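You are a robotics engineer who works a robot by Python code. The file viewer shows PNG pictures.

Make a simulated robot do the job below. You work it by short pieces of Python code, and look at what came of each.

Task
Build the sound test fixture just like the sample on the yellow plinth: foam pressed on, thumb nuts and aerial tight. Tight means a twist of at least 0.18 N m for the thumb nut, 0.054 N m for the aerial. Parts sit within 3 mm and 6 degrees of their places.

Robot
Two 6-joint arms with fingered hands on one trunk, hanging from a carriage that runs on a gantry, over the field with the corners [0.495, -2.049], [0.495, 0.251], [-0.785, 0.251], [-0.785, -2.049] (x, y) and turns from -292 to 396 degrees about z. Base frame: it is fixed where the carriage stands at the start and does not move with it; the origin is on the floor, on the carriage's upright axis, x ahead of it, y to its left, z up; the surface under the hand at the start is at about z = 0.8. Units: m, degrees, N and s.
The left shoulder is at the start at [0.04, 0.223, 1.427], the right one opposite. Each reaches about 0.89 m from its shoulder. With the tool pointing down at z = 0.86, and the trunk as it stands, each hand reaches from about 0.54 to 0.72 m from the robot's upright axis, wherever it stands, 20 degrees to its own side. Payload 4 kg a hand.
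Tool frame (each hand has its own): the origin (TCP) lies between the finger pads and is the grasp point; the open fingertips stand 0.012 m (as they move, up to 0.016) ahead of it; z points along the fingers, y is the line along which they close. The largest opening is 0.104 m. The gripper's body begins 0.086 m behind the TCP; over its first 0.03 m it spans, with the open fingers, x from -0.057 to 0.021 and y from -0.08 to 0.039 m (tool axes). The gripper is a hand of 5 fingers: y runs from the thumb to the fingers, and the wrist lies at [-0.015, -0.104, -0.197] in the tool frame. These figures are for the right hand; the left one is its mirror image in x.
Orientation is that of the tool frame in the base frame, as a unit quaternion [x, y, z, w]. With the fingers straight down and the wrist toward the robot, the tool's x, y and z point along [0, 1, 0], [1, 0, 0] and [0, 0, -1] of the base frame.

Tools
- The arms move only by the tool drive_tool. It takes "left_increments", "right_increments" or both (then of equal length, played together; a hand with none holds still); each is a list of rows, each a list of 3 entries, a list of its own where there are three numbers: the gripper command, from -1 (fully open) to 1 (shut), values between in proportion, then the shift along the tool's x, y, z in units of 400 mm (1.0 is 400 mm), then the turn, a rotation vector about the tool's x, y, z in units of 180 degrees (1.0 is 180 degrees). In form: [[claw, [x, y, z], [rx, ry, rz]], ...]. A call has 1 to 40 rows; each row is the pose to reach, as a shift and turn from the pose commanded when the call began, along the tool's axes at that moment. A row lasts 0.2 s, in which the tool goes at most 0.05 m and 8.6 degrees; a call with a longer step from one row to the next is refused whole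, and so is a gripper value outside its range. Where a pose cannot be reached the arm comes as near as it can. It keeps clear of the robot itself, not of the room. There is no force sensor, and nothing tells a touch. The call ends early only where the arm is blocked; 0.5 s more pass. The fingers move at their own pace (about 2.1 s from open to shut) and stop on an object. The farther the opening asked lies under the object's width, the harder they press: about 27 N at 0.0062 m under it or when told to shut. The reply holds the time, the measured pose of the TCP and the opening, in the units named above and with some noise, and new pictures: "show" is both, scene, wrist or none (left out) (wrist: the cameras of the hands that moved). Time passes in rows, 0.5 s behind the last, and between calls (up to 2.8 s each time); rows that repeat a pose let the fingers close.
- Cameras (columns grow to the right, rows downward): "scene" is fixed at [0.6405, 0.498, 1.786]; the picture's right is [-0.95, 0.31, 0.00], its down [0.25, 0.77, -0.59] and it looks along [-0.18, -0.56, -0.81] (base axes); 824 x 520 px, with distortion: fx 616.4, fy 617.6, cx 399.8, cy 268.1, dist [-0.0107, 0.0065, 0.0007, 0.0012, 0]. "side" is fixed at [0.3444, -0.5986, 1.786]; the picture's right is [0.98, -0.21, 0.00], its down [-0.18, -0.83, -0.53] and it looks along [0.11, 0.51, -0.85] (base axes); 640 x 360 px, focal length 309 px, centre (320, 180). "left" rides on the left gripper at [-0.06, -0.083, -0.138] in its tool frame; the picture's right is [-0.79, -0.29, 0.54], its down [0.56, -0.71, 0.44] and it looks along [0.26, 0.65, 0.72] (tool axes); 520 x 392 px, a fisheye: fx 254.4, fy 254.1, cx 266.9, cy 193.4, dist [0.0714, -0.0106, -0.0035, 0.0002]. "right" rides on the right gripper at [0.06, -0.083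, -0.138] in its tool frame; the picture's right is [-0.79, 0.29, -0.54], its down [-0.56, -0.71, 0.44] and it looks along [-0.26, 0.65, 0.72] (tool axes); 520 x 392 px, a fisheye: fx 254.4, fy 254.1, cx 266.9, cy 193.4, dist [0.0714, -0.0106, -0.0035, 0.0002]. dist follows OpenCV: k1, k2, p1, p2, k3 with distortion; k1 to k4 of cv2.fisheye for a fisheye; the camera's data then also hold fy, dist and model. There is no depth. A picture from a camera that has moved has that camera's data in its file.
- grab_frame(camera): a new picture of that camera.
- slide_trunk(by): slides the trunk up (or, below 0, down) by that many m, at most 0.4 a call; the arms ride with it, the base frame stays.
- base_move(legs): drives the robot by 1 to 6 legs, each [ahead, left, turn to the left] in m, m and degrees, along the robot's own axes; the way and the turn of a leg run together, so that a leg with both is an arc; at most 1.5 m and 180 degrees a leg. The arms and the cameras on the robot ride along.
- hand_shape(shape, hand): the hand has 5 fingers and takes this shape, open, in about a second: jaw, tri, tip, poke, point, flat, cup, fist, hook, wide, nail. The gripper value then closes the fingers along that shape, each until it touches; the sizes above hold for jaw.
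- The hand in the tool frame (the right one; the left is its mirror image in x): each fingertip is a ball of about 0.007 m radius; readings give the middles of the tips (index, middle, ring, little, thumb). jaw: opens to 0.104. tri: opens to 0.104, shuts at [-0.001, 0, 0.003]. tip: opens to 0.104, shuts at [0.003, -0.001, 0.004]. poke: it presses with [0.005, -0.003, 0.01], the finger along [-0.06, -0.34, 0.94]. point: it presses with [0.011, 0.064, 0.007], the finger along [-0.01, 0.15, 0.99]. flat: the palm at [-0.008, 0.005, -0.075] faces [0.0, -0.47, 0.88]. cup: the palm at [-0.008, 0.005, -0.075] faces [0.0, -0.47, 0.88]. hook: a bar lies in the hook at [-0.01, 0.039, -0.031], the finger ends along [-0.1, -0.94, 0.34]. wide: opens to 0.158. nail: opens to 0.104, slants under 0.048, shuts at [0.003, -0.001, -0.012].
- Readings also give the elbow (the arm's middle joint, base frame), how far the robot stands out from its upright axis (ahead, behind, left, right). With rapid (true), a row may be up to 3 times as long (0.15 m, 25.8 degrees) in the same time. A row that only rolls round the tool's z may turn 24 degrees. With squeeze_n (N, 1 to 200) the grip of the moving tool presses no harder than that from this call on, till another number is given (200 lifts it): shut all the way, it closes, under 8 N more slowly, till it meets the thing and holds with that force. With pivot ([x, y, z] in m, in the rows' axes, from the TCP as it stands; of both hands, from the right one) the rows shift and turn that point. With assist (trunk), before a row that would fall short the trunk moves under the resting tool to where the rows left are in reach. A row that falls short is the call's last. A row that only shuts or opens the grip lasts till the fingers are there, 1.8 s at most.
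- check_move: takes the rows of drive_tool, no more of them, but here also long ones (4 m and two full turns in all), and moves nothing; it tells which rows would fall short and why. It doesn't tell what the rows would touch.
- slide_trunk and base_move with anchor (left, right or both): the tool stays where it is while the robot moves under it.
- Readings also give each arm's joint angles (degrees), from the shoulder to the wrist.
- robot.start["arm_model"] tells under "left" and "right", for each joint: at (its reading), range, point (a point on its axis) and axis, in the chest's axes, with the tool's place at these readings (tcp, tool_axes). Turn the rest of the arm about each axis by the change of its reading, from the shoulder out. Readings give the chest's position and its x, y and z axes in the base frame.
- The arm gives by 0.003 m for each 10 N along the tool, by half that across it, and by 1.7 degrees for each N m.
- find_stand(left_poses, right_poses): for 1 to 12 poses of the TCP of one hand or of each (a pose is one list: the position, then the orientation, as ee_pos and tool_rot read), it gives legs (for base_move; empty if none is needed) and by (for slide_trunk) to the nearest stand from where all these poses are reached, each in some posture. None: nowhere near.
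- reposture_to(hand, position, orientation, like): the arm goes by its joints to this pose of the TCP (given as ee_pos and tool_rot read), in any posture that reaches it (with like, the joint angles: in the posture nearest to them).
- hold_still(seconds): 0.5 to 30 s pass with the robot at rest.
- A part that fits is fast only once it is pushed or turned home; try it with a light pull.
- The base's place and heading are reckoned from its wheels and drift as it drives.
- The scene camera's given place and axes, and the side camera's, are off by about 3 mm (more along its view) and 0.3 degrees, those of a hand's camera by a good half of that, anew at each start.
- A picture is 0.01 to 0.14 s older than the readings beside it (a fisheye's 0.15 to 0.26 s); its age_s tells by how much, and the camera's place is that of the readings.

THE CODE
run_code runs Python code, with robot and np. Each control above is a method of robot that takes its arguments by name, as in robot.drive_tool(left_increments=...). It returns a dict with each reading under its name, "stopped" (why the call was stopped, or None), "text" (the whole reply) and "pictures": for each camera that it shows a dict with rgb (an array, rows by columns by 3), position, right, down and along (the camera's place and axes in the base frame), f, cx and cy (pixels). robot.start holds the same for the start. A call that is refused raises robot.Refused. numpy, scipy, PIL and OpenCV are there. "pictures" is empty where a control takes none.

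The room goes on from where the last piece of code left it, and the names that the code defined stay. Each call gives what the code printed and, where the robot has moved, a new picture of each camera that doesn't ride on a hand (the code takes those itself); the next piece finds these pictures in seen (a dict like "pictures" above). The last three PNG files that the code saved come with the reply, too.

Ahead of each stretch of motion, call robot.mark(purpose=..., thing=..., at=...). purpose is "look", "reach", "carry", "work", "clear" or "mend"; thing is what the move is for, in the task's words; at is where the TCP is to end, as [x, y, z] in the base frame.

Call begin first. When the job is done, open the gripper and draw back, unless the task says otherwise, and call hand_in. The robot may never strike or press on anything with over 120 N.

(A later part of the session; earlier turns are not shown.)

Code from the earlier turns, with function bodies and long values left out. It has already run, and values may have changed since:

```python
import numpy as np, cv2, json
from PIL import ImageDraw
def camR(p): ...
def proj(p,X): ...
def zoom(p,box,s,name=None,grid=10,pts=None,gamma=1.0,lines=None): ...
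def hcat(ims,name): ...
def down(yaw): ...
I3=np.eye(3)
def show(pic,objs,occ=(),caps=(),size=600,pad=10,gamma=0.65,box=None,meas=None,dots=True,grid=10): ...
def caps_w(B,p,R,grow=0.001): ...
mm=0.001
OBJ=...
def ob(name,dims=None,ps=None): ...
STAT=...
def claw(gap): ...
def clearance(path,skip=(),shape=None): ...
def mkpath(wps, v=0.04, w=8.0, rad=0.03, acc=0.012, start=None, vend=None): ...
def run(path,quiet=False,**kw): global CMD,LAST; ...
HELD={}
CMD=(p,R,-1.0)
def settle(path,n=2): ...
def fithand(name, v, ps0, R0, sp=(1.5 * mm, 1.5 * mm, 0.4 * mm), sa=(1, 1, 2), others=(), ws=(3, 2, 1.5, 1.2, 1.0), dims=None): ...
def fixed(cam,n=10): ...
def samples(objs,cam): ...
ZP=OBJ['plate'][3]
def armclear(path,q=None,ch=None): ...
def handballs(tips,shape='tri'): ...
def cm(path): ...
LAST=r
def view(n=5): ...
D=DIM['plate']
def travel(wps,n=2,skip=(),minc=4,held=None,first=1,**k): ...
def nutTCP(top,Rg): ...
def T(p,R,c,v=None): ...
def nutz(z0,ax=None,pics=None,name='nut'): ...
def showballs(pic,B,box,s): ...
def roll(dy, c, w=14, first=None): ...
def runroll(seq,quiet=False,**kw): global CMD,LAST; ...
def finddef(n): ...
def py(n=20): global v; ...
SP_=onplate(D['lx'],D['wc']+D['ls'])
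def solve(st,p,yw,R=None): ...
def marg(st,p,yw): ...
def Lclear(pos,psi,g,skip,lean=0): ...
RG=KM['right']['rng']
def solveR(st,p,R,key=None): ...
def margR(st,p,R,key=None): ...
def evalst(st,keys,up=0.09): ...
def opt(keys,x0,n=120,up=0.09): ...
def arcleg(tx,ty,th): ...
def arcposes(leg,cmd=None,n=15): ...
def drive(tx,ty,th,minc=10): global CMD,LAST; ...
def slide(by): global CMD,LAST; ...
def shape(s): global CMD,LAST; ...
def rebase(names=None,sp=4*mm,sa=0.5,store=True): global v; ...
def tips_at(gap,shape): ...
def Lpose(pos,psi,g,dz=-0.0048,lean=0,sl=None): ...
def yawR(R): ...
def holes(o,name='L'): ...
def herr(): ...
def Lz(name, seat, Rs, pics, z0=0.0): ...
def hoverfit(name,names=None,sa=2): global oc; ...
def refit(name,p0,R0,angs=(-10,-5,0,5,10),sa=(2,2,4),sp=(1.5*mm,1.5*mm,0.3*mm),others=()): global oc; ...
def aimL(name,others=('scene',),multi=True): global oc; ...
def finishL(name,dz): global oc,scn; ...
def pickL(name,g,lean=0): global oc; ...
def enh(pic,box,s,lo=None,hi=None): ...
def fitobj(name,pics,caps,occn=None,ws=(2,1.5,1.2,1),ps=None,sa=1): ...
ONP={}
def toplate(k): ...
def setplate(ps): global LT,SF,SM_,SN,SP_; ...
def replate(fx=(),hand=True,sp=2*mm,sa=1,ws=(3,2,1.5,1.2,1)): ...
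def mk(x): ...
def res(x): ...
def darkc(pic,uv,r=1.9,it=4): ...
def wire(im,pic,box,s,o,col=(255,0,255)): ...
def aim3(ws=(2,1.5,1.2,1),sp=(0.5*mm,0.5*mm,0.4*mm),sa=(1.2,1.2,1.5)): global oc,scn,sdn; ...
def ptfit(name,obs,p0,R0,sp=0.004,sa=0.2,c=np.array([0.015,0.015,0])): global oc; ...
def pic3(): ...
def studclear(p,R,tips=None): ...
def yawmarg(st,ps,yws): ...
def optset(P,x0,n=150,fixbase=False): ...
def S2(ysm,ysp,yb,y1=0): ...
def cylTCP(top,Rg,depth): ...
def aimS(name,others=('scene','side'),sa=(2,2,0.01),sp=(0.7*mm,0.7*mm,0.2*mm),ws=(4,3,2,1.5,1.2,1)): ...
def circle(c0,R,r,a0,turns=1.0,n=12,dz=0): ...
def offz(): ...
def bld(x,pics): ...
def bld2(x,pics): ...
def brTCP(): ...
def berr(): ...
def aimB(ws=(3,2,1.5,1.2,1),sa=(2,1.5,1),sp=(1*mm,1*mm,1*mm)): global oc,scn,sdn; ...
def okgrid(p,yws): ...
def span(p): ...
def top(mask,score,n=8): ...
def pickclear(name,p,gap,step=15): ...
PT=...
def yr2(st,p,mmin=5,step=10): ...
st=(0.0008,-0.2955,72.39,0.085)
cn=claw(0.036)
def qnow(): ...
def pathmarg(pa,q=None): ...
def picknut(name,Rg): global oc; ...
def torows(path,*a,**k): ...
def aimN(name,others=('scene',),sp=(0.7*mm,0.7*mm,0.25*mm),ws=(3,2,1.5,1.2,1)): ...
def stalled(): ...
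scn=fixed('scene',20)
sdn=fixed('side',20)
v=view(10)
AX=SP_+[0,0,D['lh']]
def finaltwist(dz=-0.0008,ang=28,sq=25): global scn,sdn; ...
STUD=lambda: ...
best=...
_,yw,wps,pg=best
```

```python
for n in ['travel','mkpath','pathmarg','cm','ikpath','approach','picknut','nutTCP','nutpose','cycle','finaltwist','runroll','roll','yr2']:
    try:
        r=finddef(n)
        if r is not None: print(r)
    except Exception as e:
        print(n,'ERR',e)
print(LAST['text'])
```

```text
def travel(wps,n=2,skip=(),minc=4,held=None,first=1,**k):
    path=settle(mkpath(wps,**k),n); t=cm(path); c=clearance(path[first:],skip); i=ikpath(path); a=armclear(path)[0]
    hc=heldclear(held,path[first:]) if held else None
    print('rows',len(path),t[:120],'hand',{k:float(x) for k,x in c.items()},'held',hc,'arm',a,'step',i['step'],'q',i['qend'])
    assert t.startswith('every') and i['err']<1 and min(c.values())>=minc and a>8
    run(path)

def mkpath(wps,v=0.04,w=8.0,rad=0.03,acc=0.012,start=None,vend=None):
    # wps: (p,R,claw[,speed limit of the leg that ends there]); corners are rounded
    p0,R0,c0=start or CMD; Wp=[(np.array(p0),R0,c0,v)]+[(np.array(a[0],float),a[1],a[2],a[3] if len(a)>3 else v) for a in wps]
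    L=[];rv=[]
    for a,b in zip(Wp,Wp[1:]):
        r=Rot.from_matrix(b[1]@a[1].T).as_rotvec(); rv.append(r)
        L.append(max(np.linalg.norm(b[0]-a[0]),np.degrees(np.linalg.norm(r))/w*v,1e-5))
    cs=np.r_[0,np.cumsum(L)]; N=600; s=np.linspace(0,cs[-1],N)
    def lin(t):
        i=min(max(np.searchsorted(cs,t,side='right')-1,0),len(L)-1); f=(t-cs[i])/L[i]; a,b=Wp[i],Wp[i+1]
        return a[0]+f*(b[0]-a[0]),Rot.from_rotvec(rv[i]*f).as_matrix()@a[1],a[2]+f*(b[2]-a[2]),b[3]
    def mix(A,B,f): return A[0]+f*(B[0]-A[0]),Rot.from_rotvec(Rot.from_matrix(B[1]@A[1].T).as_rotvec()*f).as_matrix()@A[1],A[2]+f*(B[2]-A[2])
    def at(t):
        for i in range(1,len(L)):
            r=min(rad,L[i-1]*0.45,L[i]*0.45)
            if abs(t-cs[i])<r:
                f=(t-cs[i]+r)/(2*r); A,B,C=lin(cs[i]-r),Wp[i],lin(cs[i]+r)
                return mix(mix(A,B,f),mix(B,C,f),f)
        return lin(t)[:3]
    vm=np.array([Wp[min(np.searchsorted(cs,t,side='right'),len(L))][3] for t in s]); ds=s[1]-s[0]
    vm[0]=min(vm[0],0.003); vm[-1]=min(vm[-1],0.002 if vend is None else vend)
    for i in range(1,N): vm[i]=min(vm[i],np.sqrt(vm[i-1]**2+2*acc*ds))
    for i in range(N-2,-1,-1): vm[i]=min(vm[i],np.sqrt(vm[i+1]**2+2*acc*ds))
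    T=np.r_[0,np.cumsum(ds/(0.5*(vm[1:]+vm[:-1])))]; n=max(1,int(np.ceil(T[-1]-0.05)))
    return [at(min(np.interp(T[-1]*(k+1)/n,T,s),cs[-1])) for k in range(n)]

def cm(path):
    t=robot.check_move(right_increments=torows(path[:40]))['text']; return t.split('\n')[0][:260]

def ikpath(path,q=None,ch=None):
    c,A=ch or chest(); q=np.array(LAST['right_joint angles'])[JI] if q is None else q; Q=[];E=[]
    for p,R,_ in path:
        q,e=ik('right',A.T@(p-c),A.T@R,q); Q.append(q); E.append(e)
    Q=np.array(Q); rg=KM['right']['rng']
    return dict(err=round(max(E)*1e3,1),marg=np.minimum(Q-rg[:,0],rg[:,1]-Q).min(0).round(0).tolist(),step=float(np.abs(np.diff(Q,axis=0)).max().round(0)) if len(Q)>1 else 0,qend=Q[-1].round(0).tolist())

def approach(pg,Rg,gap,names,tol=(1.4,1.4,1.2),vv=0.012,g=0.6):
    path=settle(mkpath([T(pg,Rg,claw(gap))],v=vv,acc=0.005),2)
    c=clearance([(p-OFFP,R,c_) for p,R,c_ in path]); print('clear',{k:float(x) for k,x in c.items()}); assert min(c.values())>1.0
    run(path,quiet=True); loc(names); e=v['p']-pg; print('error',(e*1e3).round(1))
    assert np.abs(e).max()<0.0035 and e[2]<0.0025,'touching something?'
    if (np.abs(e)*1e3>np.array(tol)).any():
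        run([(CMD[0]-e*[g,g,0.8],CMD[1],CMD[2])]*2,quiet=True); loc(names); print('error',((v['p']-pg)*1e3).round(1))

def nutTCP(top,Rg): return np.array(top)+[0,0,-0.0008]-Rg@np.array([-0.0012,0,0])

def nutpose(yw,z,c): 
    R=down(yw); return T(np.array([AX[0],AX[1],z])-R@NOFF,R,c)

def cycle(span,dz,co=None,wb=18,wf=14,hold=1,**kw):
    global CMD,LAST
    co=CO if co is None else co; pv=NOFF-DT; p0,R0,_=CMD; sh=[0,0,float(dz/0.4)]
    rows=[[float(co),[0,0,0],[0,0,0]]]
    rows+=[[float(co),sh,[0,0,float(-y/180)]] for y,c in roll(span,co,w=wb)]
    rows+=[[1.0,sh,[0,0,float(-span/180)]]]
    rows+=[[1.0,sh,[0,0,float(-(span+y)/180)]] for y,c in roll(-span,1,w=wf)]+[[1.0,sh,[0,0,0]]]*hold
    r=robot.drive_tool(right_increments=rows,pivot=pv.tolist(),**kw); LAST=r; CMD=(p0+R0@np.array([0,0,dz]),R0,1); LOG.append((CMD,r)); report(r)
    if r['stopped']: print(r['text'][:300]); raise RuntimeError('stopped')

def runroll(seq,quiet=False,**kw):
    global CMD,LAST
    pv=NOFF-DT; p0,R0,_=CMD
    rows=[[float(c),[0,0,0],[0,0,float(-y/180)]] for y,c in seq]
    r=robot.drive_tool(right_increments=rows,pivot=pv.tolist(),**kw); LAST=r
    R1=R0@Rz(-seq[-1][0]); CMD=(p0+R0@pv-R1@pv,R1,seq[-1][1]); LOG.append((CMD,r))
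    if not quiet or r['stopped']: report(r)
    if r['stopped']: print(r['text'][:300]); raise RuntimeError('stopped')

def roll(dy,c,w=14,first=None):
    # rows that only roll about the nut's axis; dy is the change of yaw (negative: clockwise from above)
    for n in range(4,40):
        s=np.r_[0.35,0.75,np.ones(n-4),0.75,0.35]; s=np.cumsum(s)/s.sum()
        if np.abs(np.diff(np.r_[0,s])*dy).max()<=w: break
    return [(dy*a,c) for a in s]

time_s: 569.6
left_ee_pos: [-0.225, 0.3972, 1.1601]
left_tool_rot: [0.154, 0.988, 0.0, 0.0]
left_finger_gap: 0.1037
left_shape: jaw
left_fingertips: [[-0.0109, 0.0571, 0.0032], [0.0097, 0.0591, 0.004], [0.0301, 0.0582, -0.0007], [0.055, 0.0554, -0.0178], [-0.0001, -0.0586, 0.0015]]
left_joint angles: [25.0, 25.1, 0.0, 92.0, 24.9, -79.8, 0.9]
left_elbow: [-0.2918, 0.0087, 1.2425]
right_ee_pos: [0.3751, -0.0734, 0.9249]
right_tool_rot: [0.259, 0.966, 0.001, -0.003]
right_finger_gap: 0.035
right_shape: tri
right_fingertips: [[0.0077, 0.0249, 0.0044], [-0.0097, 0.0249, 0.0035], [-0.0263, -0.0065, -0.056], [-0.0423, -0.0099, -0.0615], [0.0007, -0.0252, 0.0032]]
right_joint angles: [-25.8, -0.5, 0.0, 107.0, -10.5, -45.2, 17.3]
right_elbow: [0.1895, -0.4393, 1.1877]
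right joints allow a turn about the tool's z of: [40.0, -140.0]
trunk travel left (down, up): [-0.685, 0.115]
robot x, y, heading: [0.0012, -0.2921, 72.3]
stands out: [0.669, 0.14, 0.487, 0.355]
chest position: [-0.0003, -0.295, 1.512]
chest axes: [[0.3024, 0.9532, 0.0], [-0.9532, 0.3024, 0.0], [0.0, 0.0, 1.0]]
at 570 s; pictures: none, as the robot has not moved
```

```python
for n in ['pathmarg','picknut','finaltwist','yr2','aimN','aim','nudge','circle','margR','PT','clearance','cylTCP','hoverfit','fithand','lz','nutz','py','upright','tcp_for','hold','stalled']:
    try:
        r=finddef(n)
        if r is not None: print(r)
    except Exception as e:
        print(n,'ERR',e)
```

```text
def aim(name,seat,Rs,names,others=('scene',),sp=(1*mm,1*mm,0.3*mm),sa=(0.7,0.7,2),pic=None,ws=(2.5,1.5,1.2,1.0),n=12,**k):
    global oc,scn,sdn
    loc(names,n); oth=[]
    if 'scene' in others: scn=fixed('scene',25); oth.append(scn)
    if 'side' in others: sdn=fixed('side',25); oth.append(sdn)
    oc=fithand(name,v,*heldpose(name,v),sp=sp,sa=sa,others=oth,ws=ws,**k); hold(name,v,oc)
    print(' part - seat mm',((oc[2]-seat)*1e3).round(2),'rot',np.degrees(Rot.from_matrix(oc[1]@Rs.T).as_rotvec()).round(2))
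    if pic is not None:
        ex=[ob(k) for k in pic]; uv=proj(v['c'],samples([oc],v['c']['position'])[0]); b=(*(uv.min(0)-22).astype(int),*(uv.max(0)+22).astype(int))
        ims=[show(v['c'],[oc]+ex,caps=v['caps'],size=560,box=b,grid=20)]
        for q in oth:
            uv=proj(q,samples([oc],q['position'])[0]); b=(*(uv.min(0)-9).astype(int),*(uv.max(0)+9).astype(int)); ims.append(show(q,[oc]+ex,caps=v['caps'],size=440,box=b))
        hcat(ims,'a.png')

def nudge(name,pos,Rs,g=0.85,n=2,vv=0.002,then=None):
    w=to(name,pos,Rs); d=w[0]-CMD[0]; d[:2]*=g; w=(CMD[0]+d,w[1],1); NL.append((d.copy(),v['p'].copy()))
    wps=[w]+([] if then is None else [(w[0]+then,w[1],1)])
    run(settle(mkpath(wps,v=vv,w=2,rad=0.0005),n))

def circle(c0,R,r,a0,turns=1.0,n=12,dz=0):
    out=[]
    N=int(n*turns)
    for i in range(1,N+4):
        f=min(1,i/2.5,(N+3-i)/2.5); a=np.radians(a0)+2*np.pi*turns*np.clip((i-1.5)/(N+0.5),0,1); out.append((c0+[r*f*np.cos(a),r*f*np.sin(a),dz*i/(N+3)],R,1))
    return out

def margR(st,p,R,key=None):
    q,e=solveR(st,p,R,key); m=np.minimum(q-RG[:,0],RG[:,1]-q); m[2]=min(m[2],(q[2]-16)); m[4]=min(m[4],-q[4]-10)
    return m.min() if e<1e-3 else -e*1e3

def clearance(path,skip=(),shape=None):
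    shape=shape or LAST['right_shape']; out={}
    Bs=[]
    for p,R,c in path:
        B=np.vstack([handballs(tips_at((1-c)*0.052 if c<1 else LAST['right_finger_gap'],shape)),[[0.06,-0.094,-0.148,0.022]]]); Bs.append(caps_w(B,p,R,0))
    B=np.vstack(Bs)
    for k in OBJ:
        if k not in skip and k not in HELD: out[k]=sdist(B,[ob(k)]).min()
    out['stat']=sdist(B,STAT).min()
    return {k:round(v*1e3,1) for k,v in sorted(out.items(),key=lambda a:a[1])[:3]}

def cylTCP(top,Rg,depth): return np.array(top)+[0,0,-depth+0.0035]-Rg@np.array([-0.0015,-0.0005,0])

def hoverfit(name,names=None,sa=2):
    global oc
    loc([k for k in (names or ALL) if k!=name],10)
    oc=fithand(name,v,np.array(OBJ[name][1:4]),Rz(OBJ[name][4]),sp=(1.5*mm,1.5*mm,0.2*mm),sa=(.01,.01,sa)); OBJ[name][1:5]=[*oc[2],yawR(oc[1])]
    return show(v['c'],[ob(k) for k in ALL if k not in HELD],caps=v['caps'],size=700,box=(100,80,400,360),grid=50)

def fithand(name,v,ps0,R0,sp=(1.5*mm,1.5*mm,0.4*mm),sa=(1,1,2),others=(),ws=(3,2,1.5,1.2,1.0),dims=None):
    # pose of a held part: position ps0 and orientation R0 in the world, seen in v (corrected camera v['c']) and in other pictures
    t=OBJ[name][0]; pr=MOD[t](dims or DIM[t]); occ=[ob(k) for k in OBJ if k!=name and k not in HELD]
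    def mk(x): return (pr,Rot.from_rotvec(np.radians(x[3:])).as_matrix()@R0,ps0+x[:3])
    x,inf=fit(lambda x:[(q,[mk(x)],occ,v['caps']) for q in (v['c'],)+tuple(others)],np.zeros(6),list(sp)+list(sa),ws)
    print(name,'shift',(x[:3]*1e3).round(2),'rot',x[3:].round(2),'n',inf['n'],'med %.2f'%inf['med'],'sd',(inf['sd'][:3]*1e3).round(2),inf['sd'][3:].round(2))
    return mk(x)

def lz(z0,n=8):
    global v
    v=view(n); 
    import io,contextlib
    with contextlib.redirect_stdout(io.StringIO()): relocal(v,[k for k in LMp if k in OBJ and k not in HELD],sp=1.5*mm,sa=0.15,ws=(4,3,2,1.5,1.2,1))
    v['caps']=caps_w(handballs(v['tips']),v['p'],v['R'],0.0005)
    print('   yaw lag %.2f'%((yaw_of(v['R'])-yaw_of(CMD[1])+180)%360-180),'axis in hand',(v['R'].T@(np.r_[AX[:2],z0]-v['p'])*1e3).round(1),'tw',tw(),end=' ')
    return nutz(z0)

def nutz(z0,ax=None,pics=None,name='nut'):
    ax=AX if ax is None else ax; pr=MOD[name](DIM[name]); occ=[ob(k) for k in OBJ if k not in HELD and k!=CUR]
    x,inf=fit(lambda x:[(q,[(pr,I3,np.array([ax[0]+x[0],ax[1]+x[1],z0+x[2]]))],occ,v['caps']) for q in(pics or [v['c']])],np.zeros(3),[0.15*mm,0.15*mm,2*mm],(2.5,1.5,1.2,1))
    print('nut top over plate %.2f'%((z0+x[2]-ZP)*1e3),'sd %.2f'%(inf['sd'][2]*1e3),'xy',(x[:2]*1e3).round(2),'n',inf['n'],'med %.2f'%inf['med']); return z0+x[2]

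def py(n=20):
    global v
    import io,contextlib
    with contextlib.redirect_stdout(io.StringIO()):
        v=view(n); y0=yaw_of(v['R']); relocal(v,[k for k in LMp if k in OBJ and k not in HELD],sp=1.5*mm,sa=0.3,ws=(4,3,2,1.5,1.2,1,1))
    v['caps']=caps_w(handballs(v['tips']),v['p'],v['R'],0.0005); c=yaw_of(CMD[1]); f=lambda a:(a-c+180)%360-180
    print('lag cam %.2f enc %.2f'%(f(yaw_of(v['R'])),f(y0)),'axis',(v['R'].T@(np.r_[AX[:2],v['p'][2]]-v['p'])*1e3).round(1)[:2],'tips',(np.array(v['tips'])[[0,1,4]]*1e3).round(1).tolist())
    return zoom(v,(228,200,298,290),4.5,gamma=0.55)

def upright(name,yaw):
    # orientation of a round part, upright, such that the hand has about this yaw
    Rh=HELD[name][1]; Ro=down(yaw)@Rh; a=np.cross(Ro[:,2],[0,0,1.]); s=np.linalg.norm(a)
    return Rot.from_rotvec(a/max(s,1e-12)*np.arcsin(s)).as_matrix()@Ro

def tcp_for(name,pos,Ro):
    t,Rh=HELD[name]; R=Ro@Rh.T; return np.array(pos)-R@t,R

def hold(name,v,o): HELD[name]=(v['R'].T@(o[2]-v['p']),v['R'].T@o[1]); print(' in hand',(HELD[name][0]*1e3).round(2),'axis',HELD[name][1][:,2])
at 570 s; pictures: none, as the robot has not moved
```

```python
from PIL import Image
s_=robot.grab_frame(camera='scene')['pictures']['scene']; d_=robot.grab_frame(camera='side')['pictures']['side']; r_=robot.grab_frame(camera='right')['pictures']['right']
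Image.fromarray(s_['rgb']).resize((1648,1040),Image.LANCZOS).save('a.png')
Image.fromarray(d_['rgb']).resize((1280,720),Image.LANCZOS).save('b.png')
Image.fromarray(r_['rgb']).resize((1040,784),Image.LANCZOS).save('c.png')
print(PT if 'PT' in globals() else None)
print(list(OBJ.keys()))
```

```text
{'SM': array([ 0.3626, -0.2223,  0.9287]), 'SP': array([ 0.3645, -0.0725,  0.9287]), 'h2': array([ 0.3637, -0.1404,  0.9207]), 'h2u': array([ 0.3637, -0.1404,  0.9807]), 'hy': array([ 0.4191, -0.1481,  0.9507]), 'sock': array([ 0.4634, -0.0715,  0.8587]), 'aer': array([ 0.576 , -0.3455,  0.84  ]), 'nut3': array([ 0.429 , -0.4311,  0.828 ]), 'nut4': array([ 0.3079, -0.4876,  0.8276]), 'bush1': array([ 0.295 , -0.0014,  0.8344]), 'bush2': array([ 0.6587, -0.1766,  0.8224]), 'yel': array([ 0.6549, -0.4331,  0.8458]), 'green': array([0.4543, 0.1033, 0.8639]), 'red': array([0.3367, 0.1159, 0.8653])}
['plate', 'cradle', 'clamp', 'bridge', 'L1', 'L2', 'L3', 'L4', 'sp1', 'sp2', 'nut1', 'nut2', 'nut3', 'nut4', 'bush1', 'bush2', 'yel', 'green', 'red', 'aer', 'ringm', 'ringa', 'ringy', 'ringb1', 'ringb2', 'tube1', 'tube2', 'micl']
at 570 s; pictures: a.png, b.png, c.png
```

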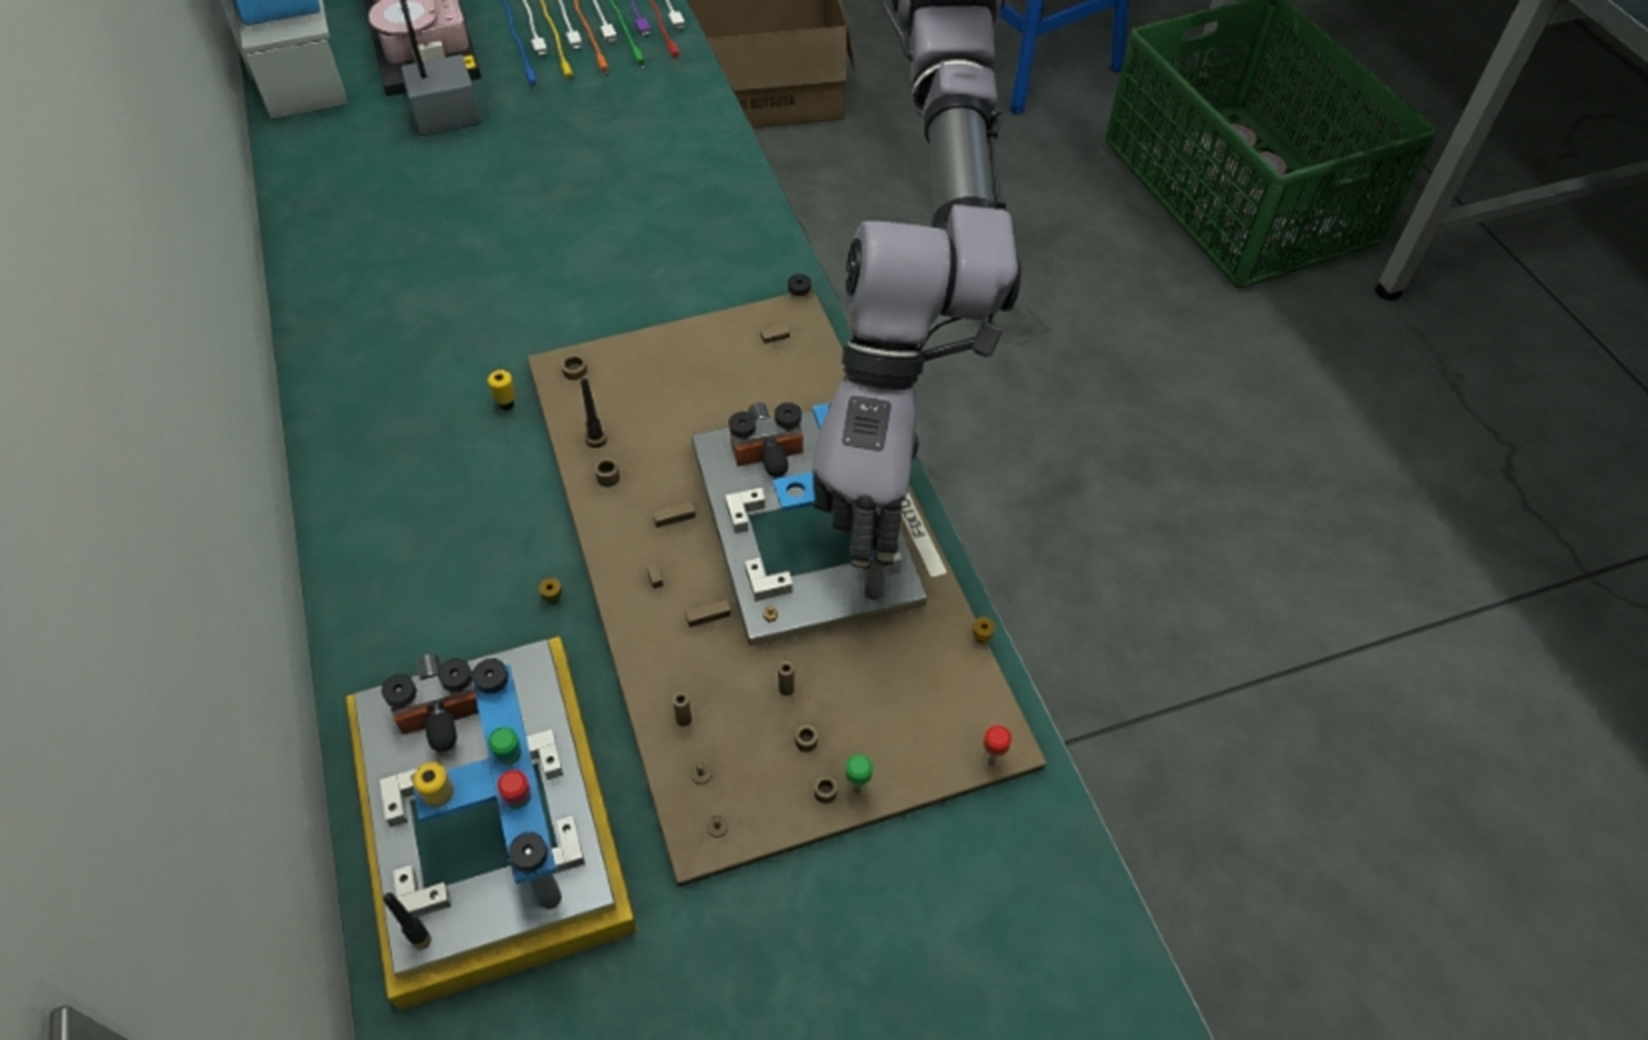

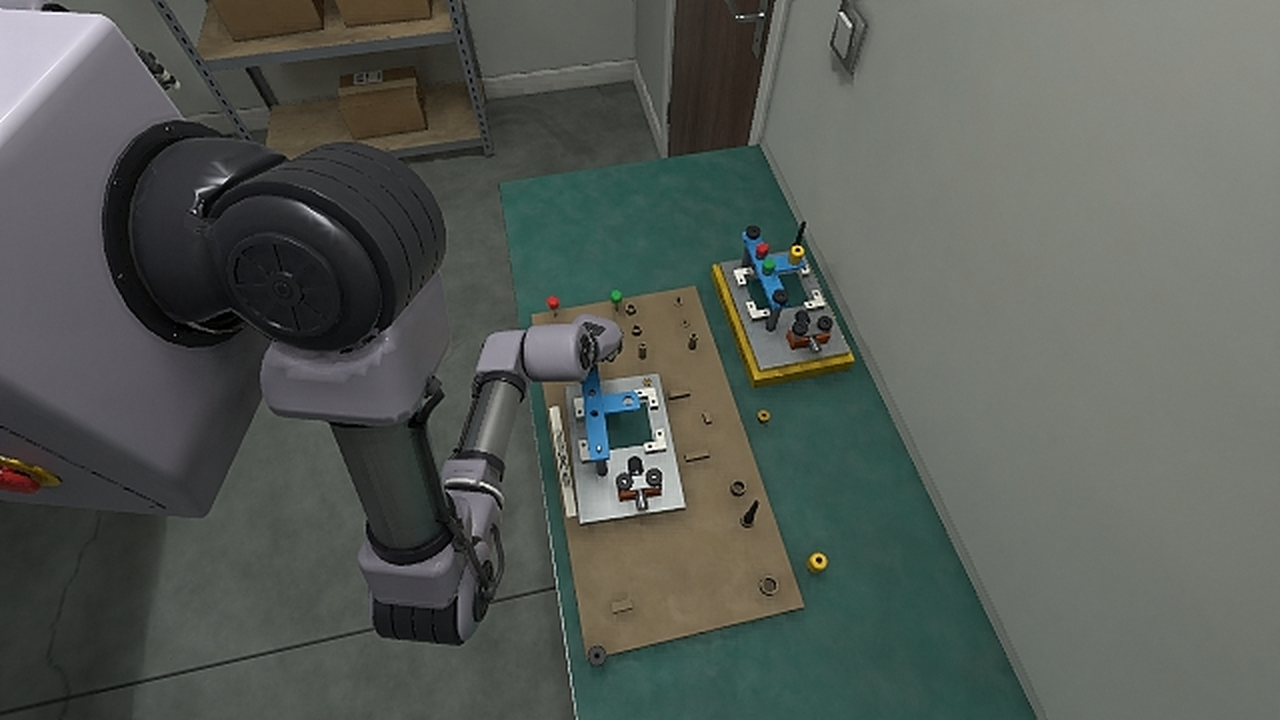

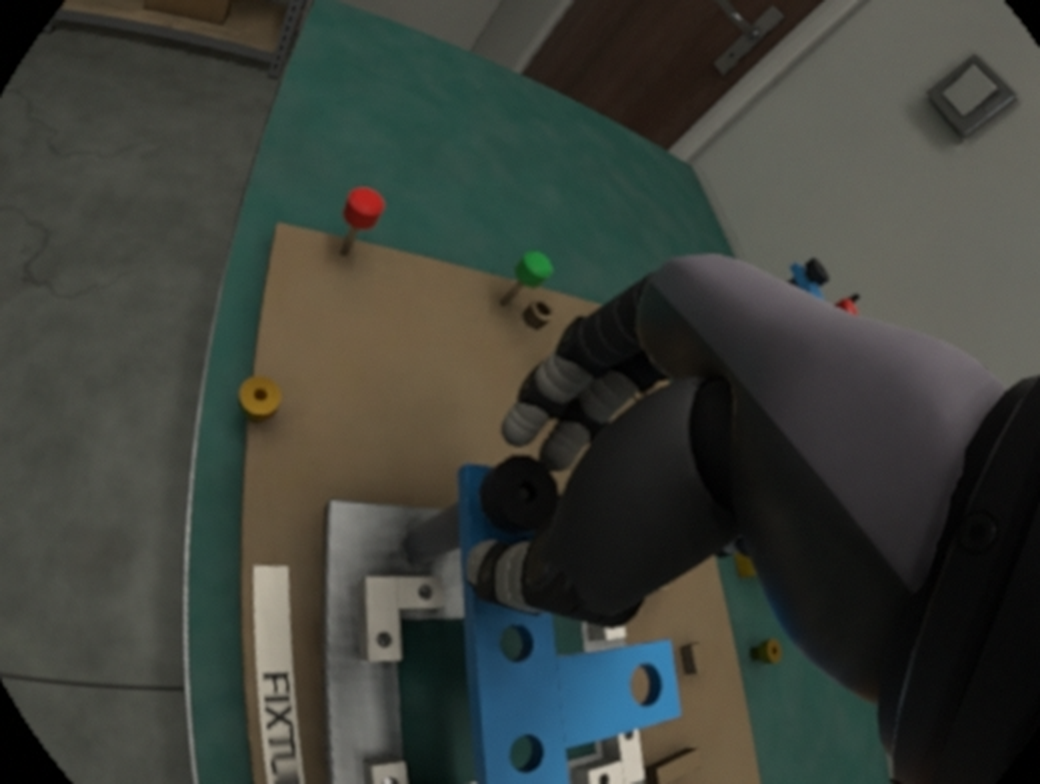

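```python
import time
t0=time.time(); rng=np.random.default_rng(1); res=[]
for it in range(150):
    yw=rng.choice([130,150,170,190]); Rg=down(yw); pg=nutTCP(OBJ['nut4'][1:4],Rg)
    via=np.array([rng.uniform(0.34,0.47),rng.uniform(-0.36,-0.22),rng.uniform(0.94,0.965)]); yv=rng.uniform(70,yw)
    h=rng.uniform(0.03,0.05)
    wps=[(CMD[0]+[0,0,0.028],CMD[1],cn),(via,down(yv),cn),T(pg+[0.01,0.015,h],Rg,cn),T(pg+[0,0,0.014],Rg,cn,0.012)]
    pa=mkpath(wps,rad=0.03,w=8.3); m,s,q=pathmarg(pa)
    if m>0: res.append((m,s,len(pa),yw,via.round(3),round(yv),round(h,3),q.round(0)))
    if time.time()-t0>50: break
print(it,len(res))
for r in sorted(res,key=lambda r:-r[0])[:10]: print(r)
print(RG)
for p in [(0.308,-0.487,0.828),(0.308,-0.487,0.87),(0.33,-0.42,0.90),(0.35,-0.35,0.95),(0.36,-0.25,0.95),(0.42,-0.35,0.95)]:
    print(p,yr2(st,p))
```

```text
149 59
(10.3, 8.6, 27, np.int64(190), array([ 0.347, -0.243,  0.959]), 187, 0.03, array([ -54.,   29.,   96.,   64.,  -63., -138.]))
(10.2, 11.1, 22, np.int64(190), array([ 0.392, -0.227,  0.956]), 140, 0.031, array([ -54.,   29.,   96.,   64.,  -63., -138.]))
(10.0, 10.8, 25, np.int64(190), array([ 0.429, -0.25 ,  0.945]), 166, 0.034, array([ -54.,   29.,   96.,   64.,  -63., -138.]))
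(10.0, 9.1, 25, np.int64(190), array([ 0.368, -0.244,  0.942]), 169, 0.033, array([ -54.,   29.,   96.,   64.,  -63., -138.]))
(10.0, 10.1, 25, np.int64(190), array([ 0.393, -0.292,  0.952]), 175, 0.033, array([ -54.,   29.,   96.,   64.,  -63., -138.]))
(9.8, 12.6, 22, np.int64(190), array([ 0.375, -0.222,  0.95 ]), 130, 0.034, array([ -54.,   29.,   96.,   64.,  -63., -138.]))
(9.5, 8.3, 28, np.int64(190), array([ 0.349, -0.225,  0.956]), 184, 0.037, array([ -54.,   29.,   96.,   64.,  -63., -138.]))
(9.1, 10.0, 27, np.int64(190), array([ 0.405, -0.301,  0.954]), 186, 0.039, array([ -54.,   29.,   96.,   64.,  -63., -138.]))
(9.0, 9.3, 25, np.int64(190), array([ 0.357, -0.306,  0.948]), 175, 0.038, array([ -54.,   29.,   96.,   64.,  -63., -138.]))
(8.9, 8.6, 25, np.int64(190), array([ 0.35 , -0.225,  0.954]), 163, 0.041, array([ -54.,   29.,   96.,   64.,  -63., -138.]))
[[ -66.  170.]
 [ -11.  147.]
 [   2.  144.]
 [-164.  164.]
 [-115.  115.]
 [-172.  172.]]
(0.308, -0.487, 0.828) [[102, 232]]
(0.308, -0.487, 0.87) [[192, 232]]
(0.33, -0.42, 0.9) [[182, 242]]
(0.35, -0.35, 0.95) [[182, 232]]
(0.36, -0.25, 0.95) [[22, 212]]
(0.42, -0.35, 0.95) [[-77, 2]]
at 570 s; pictures: none, as the robot has not moved
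```

```python
Rg=down(190); pg=nutTCP(OBJ['nut4'][1:4],Rg); OFFP=np.array([0.8,-0.3,-1.8])*mm; OFFR=I3
cands=[]
for via,yv in [((0.37,-0.23,0.957),140),((0.36,-0.24,0.957),160),((0.375,-0.222,0.955),130)]:
    wps=[(CMD[0]+[0,0,0.028],CMD[1],cn),(np.array(via),down(yv),cn),T(pg+[0.008,0.018,0.034],Rg,cn),T(pg+[0,0,0.014],Rg,cn,0.012)]
    pa=mkpath(wps,rad=0.03,w=8.3); print(len(pa),pathmarg(pa),cm(pa)[:100],clearance(pa[3:],('nut4',)),armclear(pa)[0]); cands.append(wps)
```

```text
22 (10.0, 11.6, array([ -54.4421,   29.1796,   96.1272,   63.877 ,  -63.3786, -137.5169])) every row is in reach {'nut3': np.float64(14.0), 'stat': np.float64(14.6), 'plate': np.float64(18.5)} 124
24 (10.0, 8.8, array([ -54.4421,   29.1796,   96.1272,   63.877 ,  -63.3786, -137.5169])) every row is in reach {'nut3': np.float64(13.5), 'stat': np.float64(14.6), 'plate': np.float64(18.1)} 124
22 (9.9, 12.9, array([ -54.4421,   29.1796,   96.1272,   63.8771,  -63.3786, -137.5169])) every row is in reach {'plate': np.float64(12.2), 'nut3': np.float64(13.6), 'stat': np.float64(14.6)} 124
at 570 s; pictures: scene, side
```

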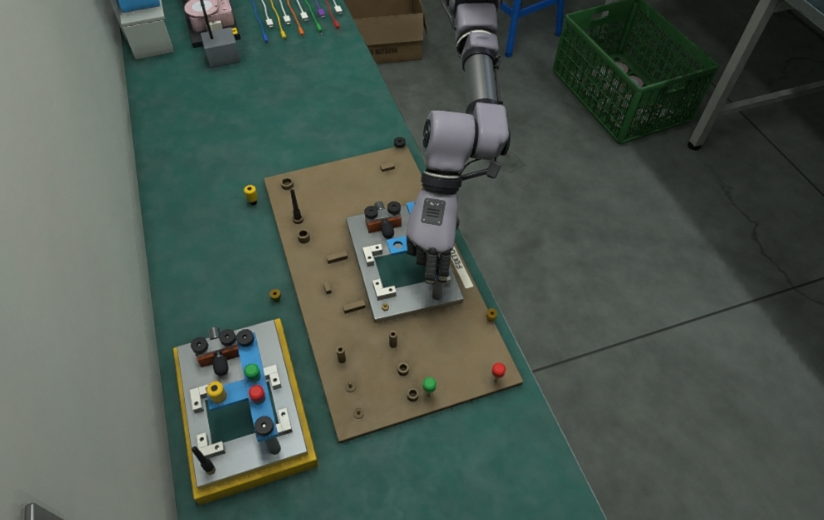

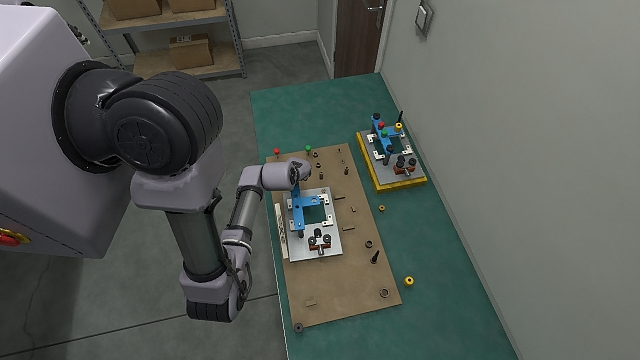

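```python
robot.mark(purpose='reach',thing='thumb nut',at=pg.tolist())
travel(cands[1],rad=0.03,w=8.3,skip=('nut4',),first=3)
im=hoverfit('nut4',sa=0.01); print((v['p']-pg)*1e3, OBJ['nut4'])
hcat([im,zoom(v,(200,170,330,330),4.5,gamma=0.6)],'a.png')
```

```text
rows 26 every row is in reach hand {'nut3': 13.5, 'stat': 14.6, 'plate': 18.1} held None arm 124 step 9.0 q [-54.0, 29.0, 96.0, 64.0, -63.0, -138.0]
t 574.9 pos [ 0.3092 -0.4909  0.8426] yaw -170.3 | off mm [-1.3 -1.6  3.6] deg [-0.03  0.32 -0.34] gap 35.0 tips [[7.7, 24.9, 4.4], [-9.7, 24.9, 3.5], [0.7, -25.2, 3.2]] 
relocal tcp shift [0.06 0.48 0.61] [ 0.01 -0.03  0.02] n 3 med 0.03
true [ 0.3065 -0.4882  0.8418] yaw -170.46 OFF [ 2.4 -0.9 -2.8] [-0.05 -0.47  0.46]
nut4 shift [-1.1   2.4   0.08] rot [0. 0. 0.] n 45 med 0.21 sd [0.15 0.09 0.2 ] [0.01 0.01 0.01]
[-1.6199  0.6182 14.9651] ['nut', np.float64(0.30682235524443774), np.float64(-0.4852314685979725), np.float64(0.827691373752334), 0.006702827507854399]
at 575 s; pictures: scene, side, a.png
```

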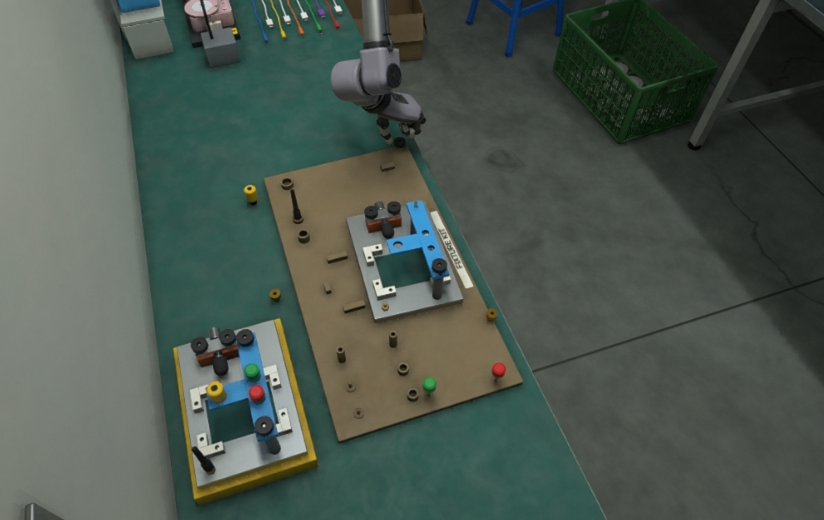

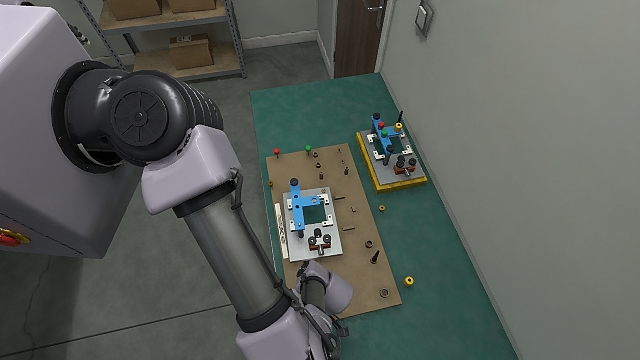

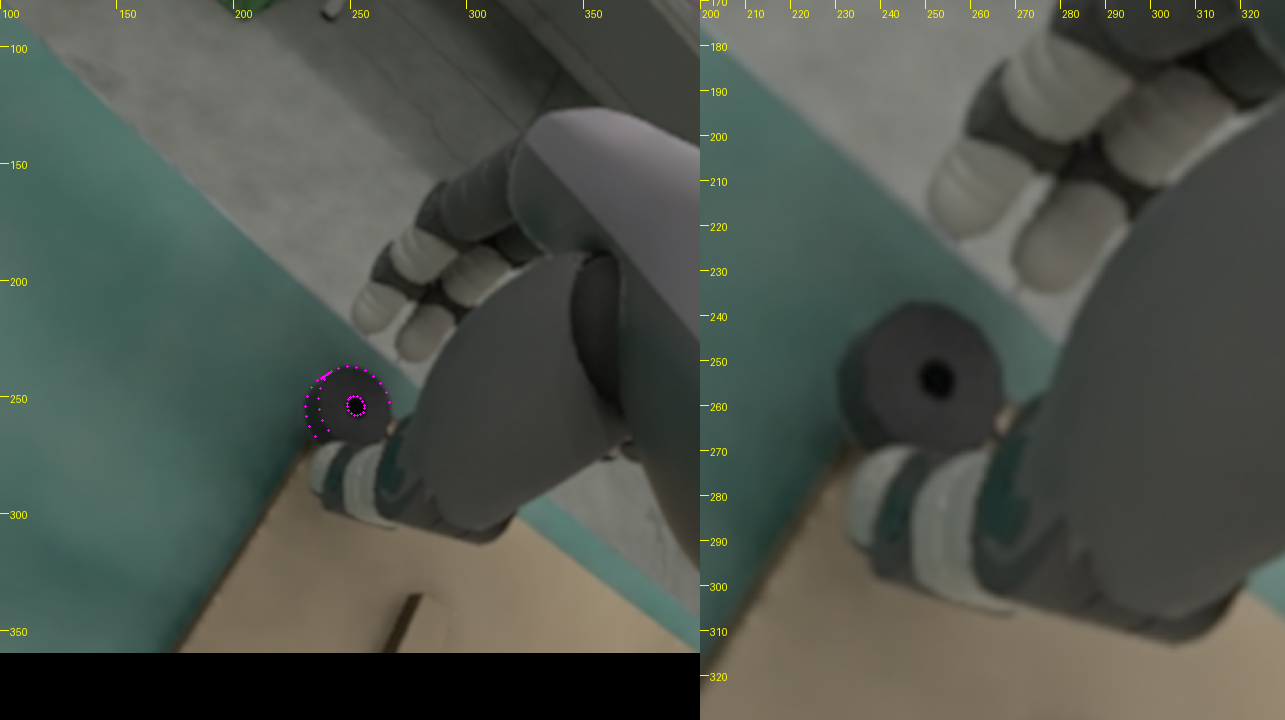

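```python
print(finddef('view')); print(finddef('loc')); print(finddef('relocal')); print(finddef('T')); print(finddef('to'))
v=view(30); v['caps']=caps_w(handballs(v['tips']),v['p'],v['R'],0.0005)
o1=fithand('nut4',v,np.array(OBJ['nut4'][1:4]),I3,sp=(3*mm,3*mm,4*mm),sa=(.01,.01,.01)); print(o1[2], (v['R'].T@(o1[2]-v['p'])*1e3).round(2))
o2=fithand('nut4',v,np.array(OBJ['nut4'][1:4]),I3,sp=(3*mm,3*mm,0.1*mm),sa=(.01,.01,.01)); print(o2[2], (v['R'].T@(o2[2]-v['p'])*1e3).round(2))
scn=fixed('scene',30)
hcat([showballs(scn,v) if False else show(scn,[ob('nut4')],caps=v['caps'],size=700,box=(370,110,430,165)),show(v['c'],[ob('nut4')]+STAT,caps=v['caps'],size=700,box=(100,150,400,392),grid=50)],'a.png')
```

```text
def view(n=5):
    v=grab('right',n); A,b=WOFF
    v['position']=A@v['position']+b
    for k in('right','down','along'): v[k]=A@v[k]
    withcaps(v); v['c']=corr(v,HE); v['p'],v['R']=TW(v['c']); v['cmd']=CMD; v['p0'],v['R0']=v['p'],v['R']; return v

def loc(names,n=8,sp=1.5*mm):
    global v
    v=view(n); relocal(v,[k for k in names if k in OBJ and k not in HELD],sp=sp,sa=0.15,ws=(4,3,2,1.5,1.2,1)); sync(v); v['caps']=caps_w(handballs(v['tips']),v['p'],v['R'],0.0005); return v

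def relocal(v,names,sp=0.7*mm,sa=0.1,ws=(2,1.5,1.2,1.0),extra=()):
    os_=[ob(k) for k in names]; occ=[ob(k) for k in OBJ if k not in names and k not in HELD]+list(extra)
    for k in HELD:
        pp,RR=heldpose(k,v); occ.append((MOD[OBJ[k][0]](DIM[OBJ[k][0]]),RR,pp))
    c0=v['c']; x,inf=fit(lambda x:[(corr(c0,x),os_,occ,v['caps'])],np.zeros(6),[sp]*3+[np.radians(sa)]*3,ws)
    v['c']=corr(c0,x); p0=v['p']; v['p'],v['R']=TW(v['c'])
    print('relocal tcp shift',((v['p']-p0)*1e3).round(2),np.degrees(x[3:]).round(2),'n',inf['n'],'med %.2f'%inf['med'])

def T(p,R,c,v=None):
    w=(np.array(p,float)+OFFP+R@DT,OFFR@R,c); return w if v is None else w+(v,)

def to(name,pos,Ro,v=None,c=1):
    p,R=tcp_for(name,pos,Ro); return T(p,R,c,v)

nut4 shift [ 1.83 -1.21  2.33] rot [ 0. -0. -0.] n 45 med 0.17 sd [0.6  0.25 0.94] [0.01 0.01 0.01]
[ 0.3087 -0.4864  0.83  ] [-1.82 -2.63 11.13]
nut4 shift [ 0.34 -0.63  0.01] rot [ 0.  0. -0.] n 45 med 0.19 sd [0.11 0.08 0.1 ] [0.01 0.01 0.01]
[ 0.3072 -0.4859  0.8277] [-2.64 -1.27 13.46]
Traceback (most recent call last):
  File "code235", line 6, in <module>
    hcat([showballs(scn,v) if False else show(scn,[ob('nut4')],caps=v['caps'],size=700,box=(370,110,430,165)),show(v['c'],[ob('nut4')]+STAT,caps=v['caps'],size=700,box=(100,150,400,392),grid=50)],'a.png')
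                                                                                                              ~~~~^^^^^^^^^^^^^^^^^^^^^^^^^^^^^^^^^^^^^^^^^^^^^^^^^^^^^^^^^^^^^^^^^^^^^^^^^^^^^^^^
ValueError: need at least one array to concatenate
at 575 s; pictures: none, as the robot has not moved
```

```python
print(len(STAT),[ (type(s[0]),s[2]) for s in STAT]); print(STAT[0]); print(finddef('showballs')); print(finddef('show'))
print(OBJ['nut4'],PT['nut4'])
```

```text
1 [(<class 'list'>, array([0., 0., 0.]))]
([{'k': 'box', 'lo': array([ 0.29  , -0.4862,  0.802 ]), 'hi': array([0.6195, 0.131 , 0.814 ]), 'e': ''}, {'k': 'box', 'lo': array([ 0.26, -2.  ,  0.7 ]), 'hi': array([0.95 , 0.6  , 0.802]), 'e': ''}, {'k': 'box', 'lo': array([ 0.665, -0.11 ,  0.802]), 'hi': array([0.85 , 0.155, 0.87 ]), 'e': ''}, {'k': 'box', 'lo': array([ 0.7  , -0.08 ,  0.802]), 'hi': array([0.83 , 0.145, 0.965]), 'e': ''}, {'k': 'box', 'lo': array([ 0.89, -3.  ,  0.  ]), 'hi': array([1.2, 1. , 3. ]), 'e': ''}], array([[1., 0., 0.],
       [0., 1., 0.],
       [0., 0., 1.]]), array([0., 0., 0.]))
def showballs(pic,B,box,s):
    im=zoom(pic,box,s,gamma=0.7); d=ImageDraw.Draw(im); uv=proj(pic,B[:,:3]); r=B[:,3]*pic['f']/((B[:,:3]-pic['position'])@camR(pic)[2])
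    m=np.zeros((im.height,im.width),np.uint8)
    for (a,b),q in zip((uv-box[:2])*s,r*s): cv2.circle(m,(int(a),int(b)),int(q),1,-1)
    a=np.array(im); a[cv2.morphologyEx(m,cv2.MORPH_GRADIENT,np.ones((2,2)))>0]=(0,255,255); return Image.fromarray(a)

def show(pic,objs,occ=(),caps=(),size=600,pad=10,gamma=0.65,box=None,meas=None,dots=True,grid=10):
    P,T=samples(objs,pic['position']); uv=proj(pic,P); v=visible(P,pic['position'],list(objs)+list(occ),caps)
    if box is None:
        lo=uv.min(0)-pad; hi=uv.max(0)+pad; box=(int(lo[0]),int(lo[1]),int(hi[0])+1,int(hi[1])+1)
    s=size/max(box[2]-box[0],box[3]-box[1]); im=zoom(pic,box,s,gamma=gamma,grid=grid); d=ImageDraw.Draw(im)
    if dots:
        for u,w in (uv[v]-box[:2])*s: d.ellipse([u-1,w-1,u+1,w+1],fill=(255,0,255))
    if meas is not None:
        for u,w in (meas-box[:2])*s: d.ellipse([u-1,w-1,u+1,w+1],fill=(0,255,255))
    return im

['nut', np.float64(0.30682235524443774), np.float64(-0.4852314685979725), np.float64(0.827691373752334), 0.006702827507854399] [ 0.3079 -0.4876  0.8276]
at 575 s; pictures: none, as the robot has not moved
```

```python
scn=fixed('scene',40); B=v['caps']; print(np.array(B).shape)
tipsW=np.array([v['p']+v['R']@np.array(t) for t in np.array(v['tips'])[[0,1,4]]]); print(tipsW)
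box=(372,115,427,160); s=14
im=zoom(scn,box,s,gamma=0.7); d=ImageDraw.Draw(im)
for P,col in ((tipsW,(0,255,255)),):
    uv=proj(scn,P); r=0.007*scn['f']/((P-scn['position'])@camR(scn)[2])
    for (a,b),q in zip((uv-box[:2])*s,r*s): d.ellipse([a-q,b-q,a+q,b+q],outline=col)
for o,col in ((o2,(255,0,255)),):
    P,_=samples([o],scn['position']); 
    for a,b in (proj(scn,P)-box[:2])*s: d.ellipse([a-1,b-1,a+1,b+1],fill=col)
im2=zoom(v,(150,180,350,380),3.5,gamma=0.6); d=ImageDraw.Draw(im2)
E=np.vstack([np.linspace([0.29,-0.4862,0.814],[0.38,-0.4862,0.814],40),np.linspace([0.29,-0.4862,0.814],[0.29,-0.40,0.814],40)])
for a,b in (proj(v['c'],E)-[150,180])*3.5: d.ellipse([a-1,b-1,a+1,b+1],fill=(255,0,255))
hcat([im,im2],'a.png')
```

```text
(216, 4)
[[ 0.2831 -0.5004  0.837 ]
 [ 0.2803 -0.4832  0.8379]
 [ 0.3314 -0.4852  0.8378]]
at 575 s; pictures: a.png
```

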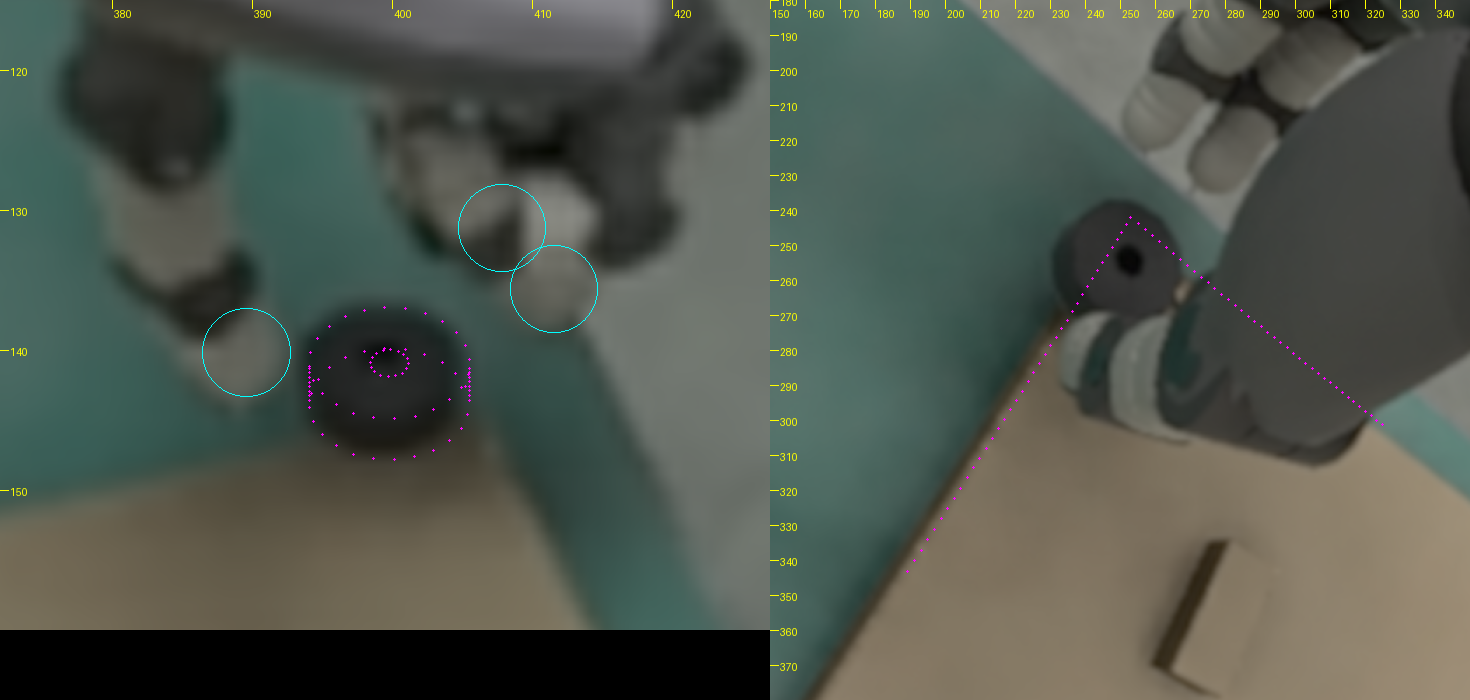

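```python
rel=np.array([-2.0,-2.3,11.7])*mm; tgt=np.array([-1.2,0,-0.8])*mm
d=v['R']@(rel-tgt); print(d*1e3); nutW=v['p']+v['R']@rel
run(settle(mkpath([(CMD[0]+d,CMD[1],cn)],v=0.006,acc=0.005),2))
v=view(30); v['caps']=caps_w(handballs(v['tips']),v['p'],v['R'],0.0005)
o1=fithand('nut4',v,nutW,I3,sp=(2*mm,2*mm,1.0*mm),sa=(.01,.01,.01)); print(o1[2], (v['R'].T@(o1[2]-v['p'])*1e3).round(2))
scn=fixed('scene',30)
hcat([show(v['c'],[o1],caps=v['caps'],size=700,box=(220,190,320,290),gamma=0.55),zoom(scn,(372,120,427,165),13,gamma=0.7)],'a.png')
```

```text
[  2.0337   1.1738 -12.5166]
t 576.0 pos [ 0.3126 -0.4892  0.8302] yaw -169.9 | off mm [ 0.1 -1.   3.7] deg [-0.04  0.48  0.14] gap 35.0 tips [[7.7, 24.9, 4.4], [-9.7, 24.9, 3.5], [0.7, -25.2, 3.2]] 
nut4 shift [ 0.53 -1.85  0.29] rot [ 0.  0. -0.] n 48 med 0.18 sd [0.47 0.19 0.66] [0.01 0.01 0.01]
[ 0.3088 -0.4882  0.8297] [ 0.43  0.63 -1.89]
at 576 s; pictures: scene, side, a.png
```

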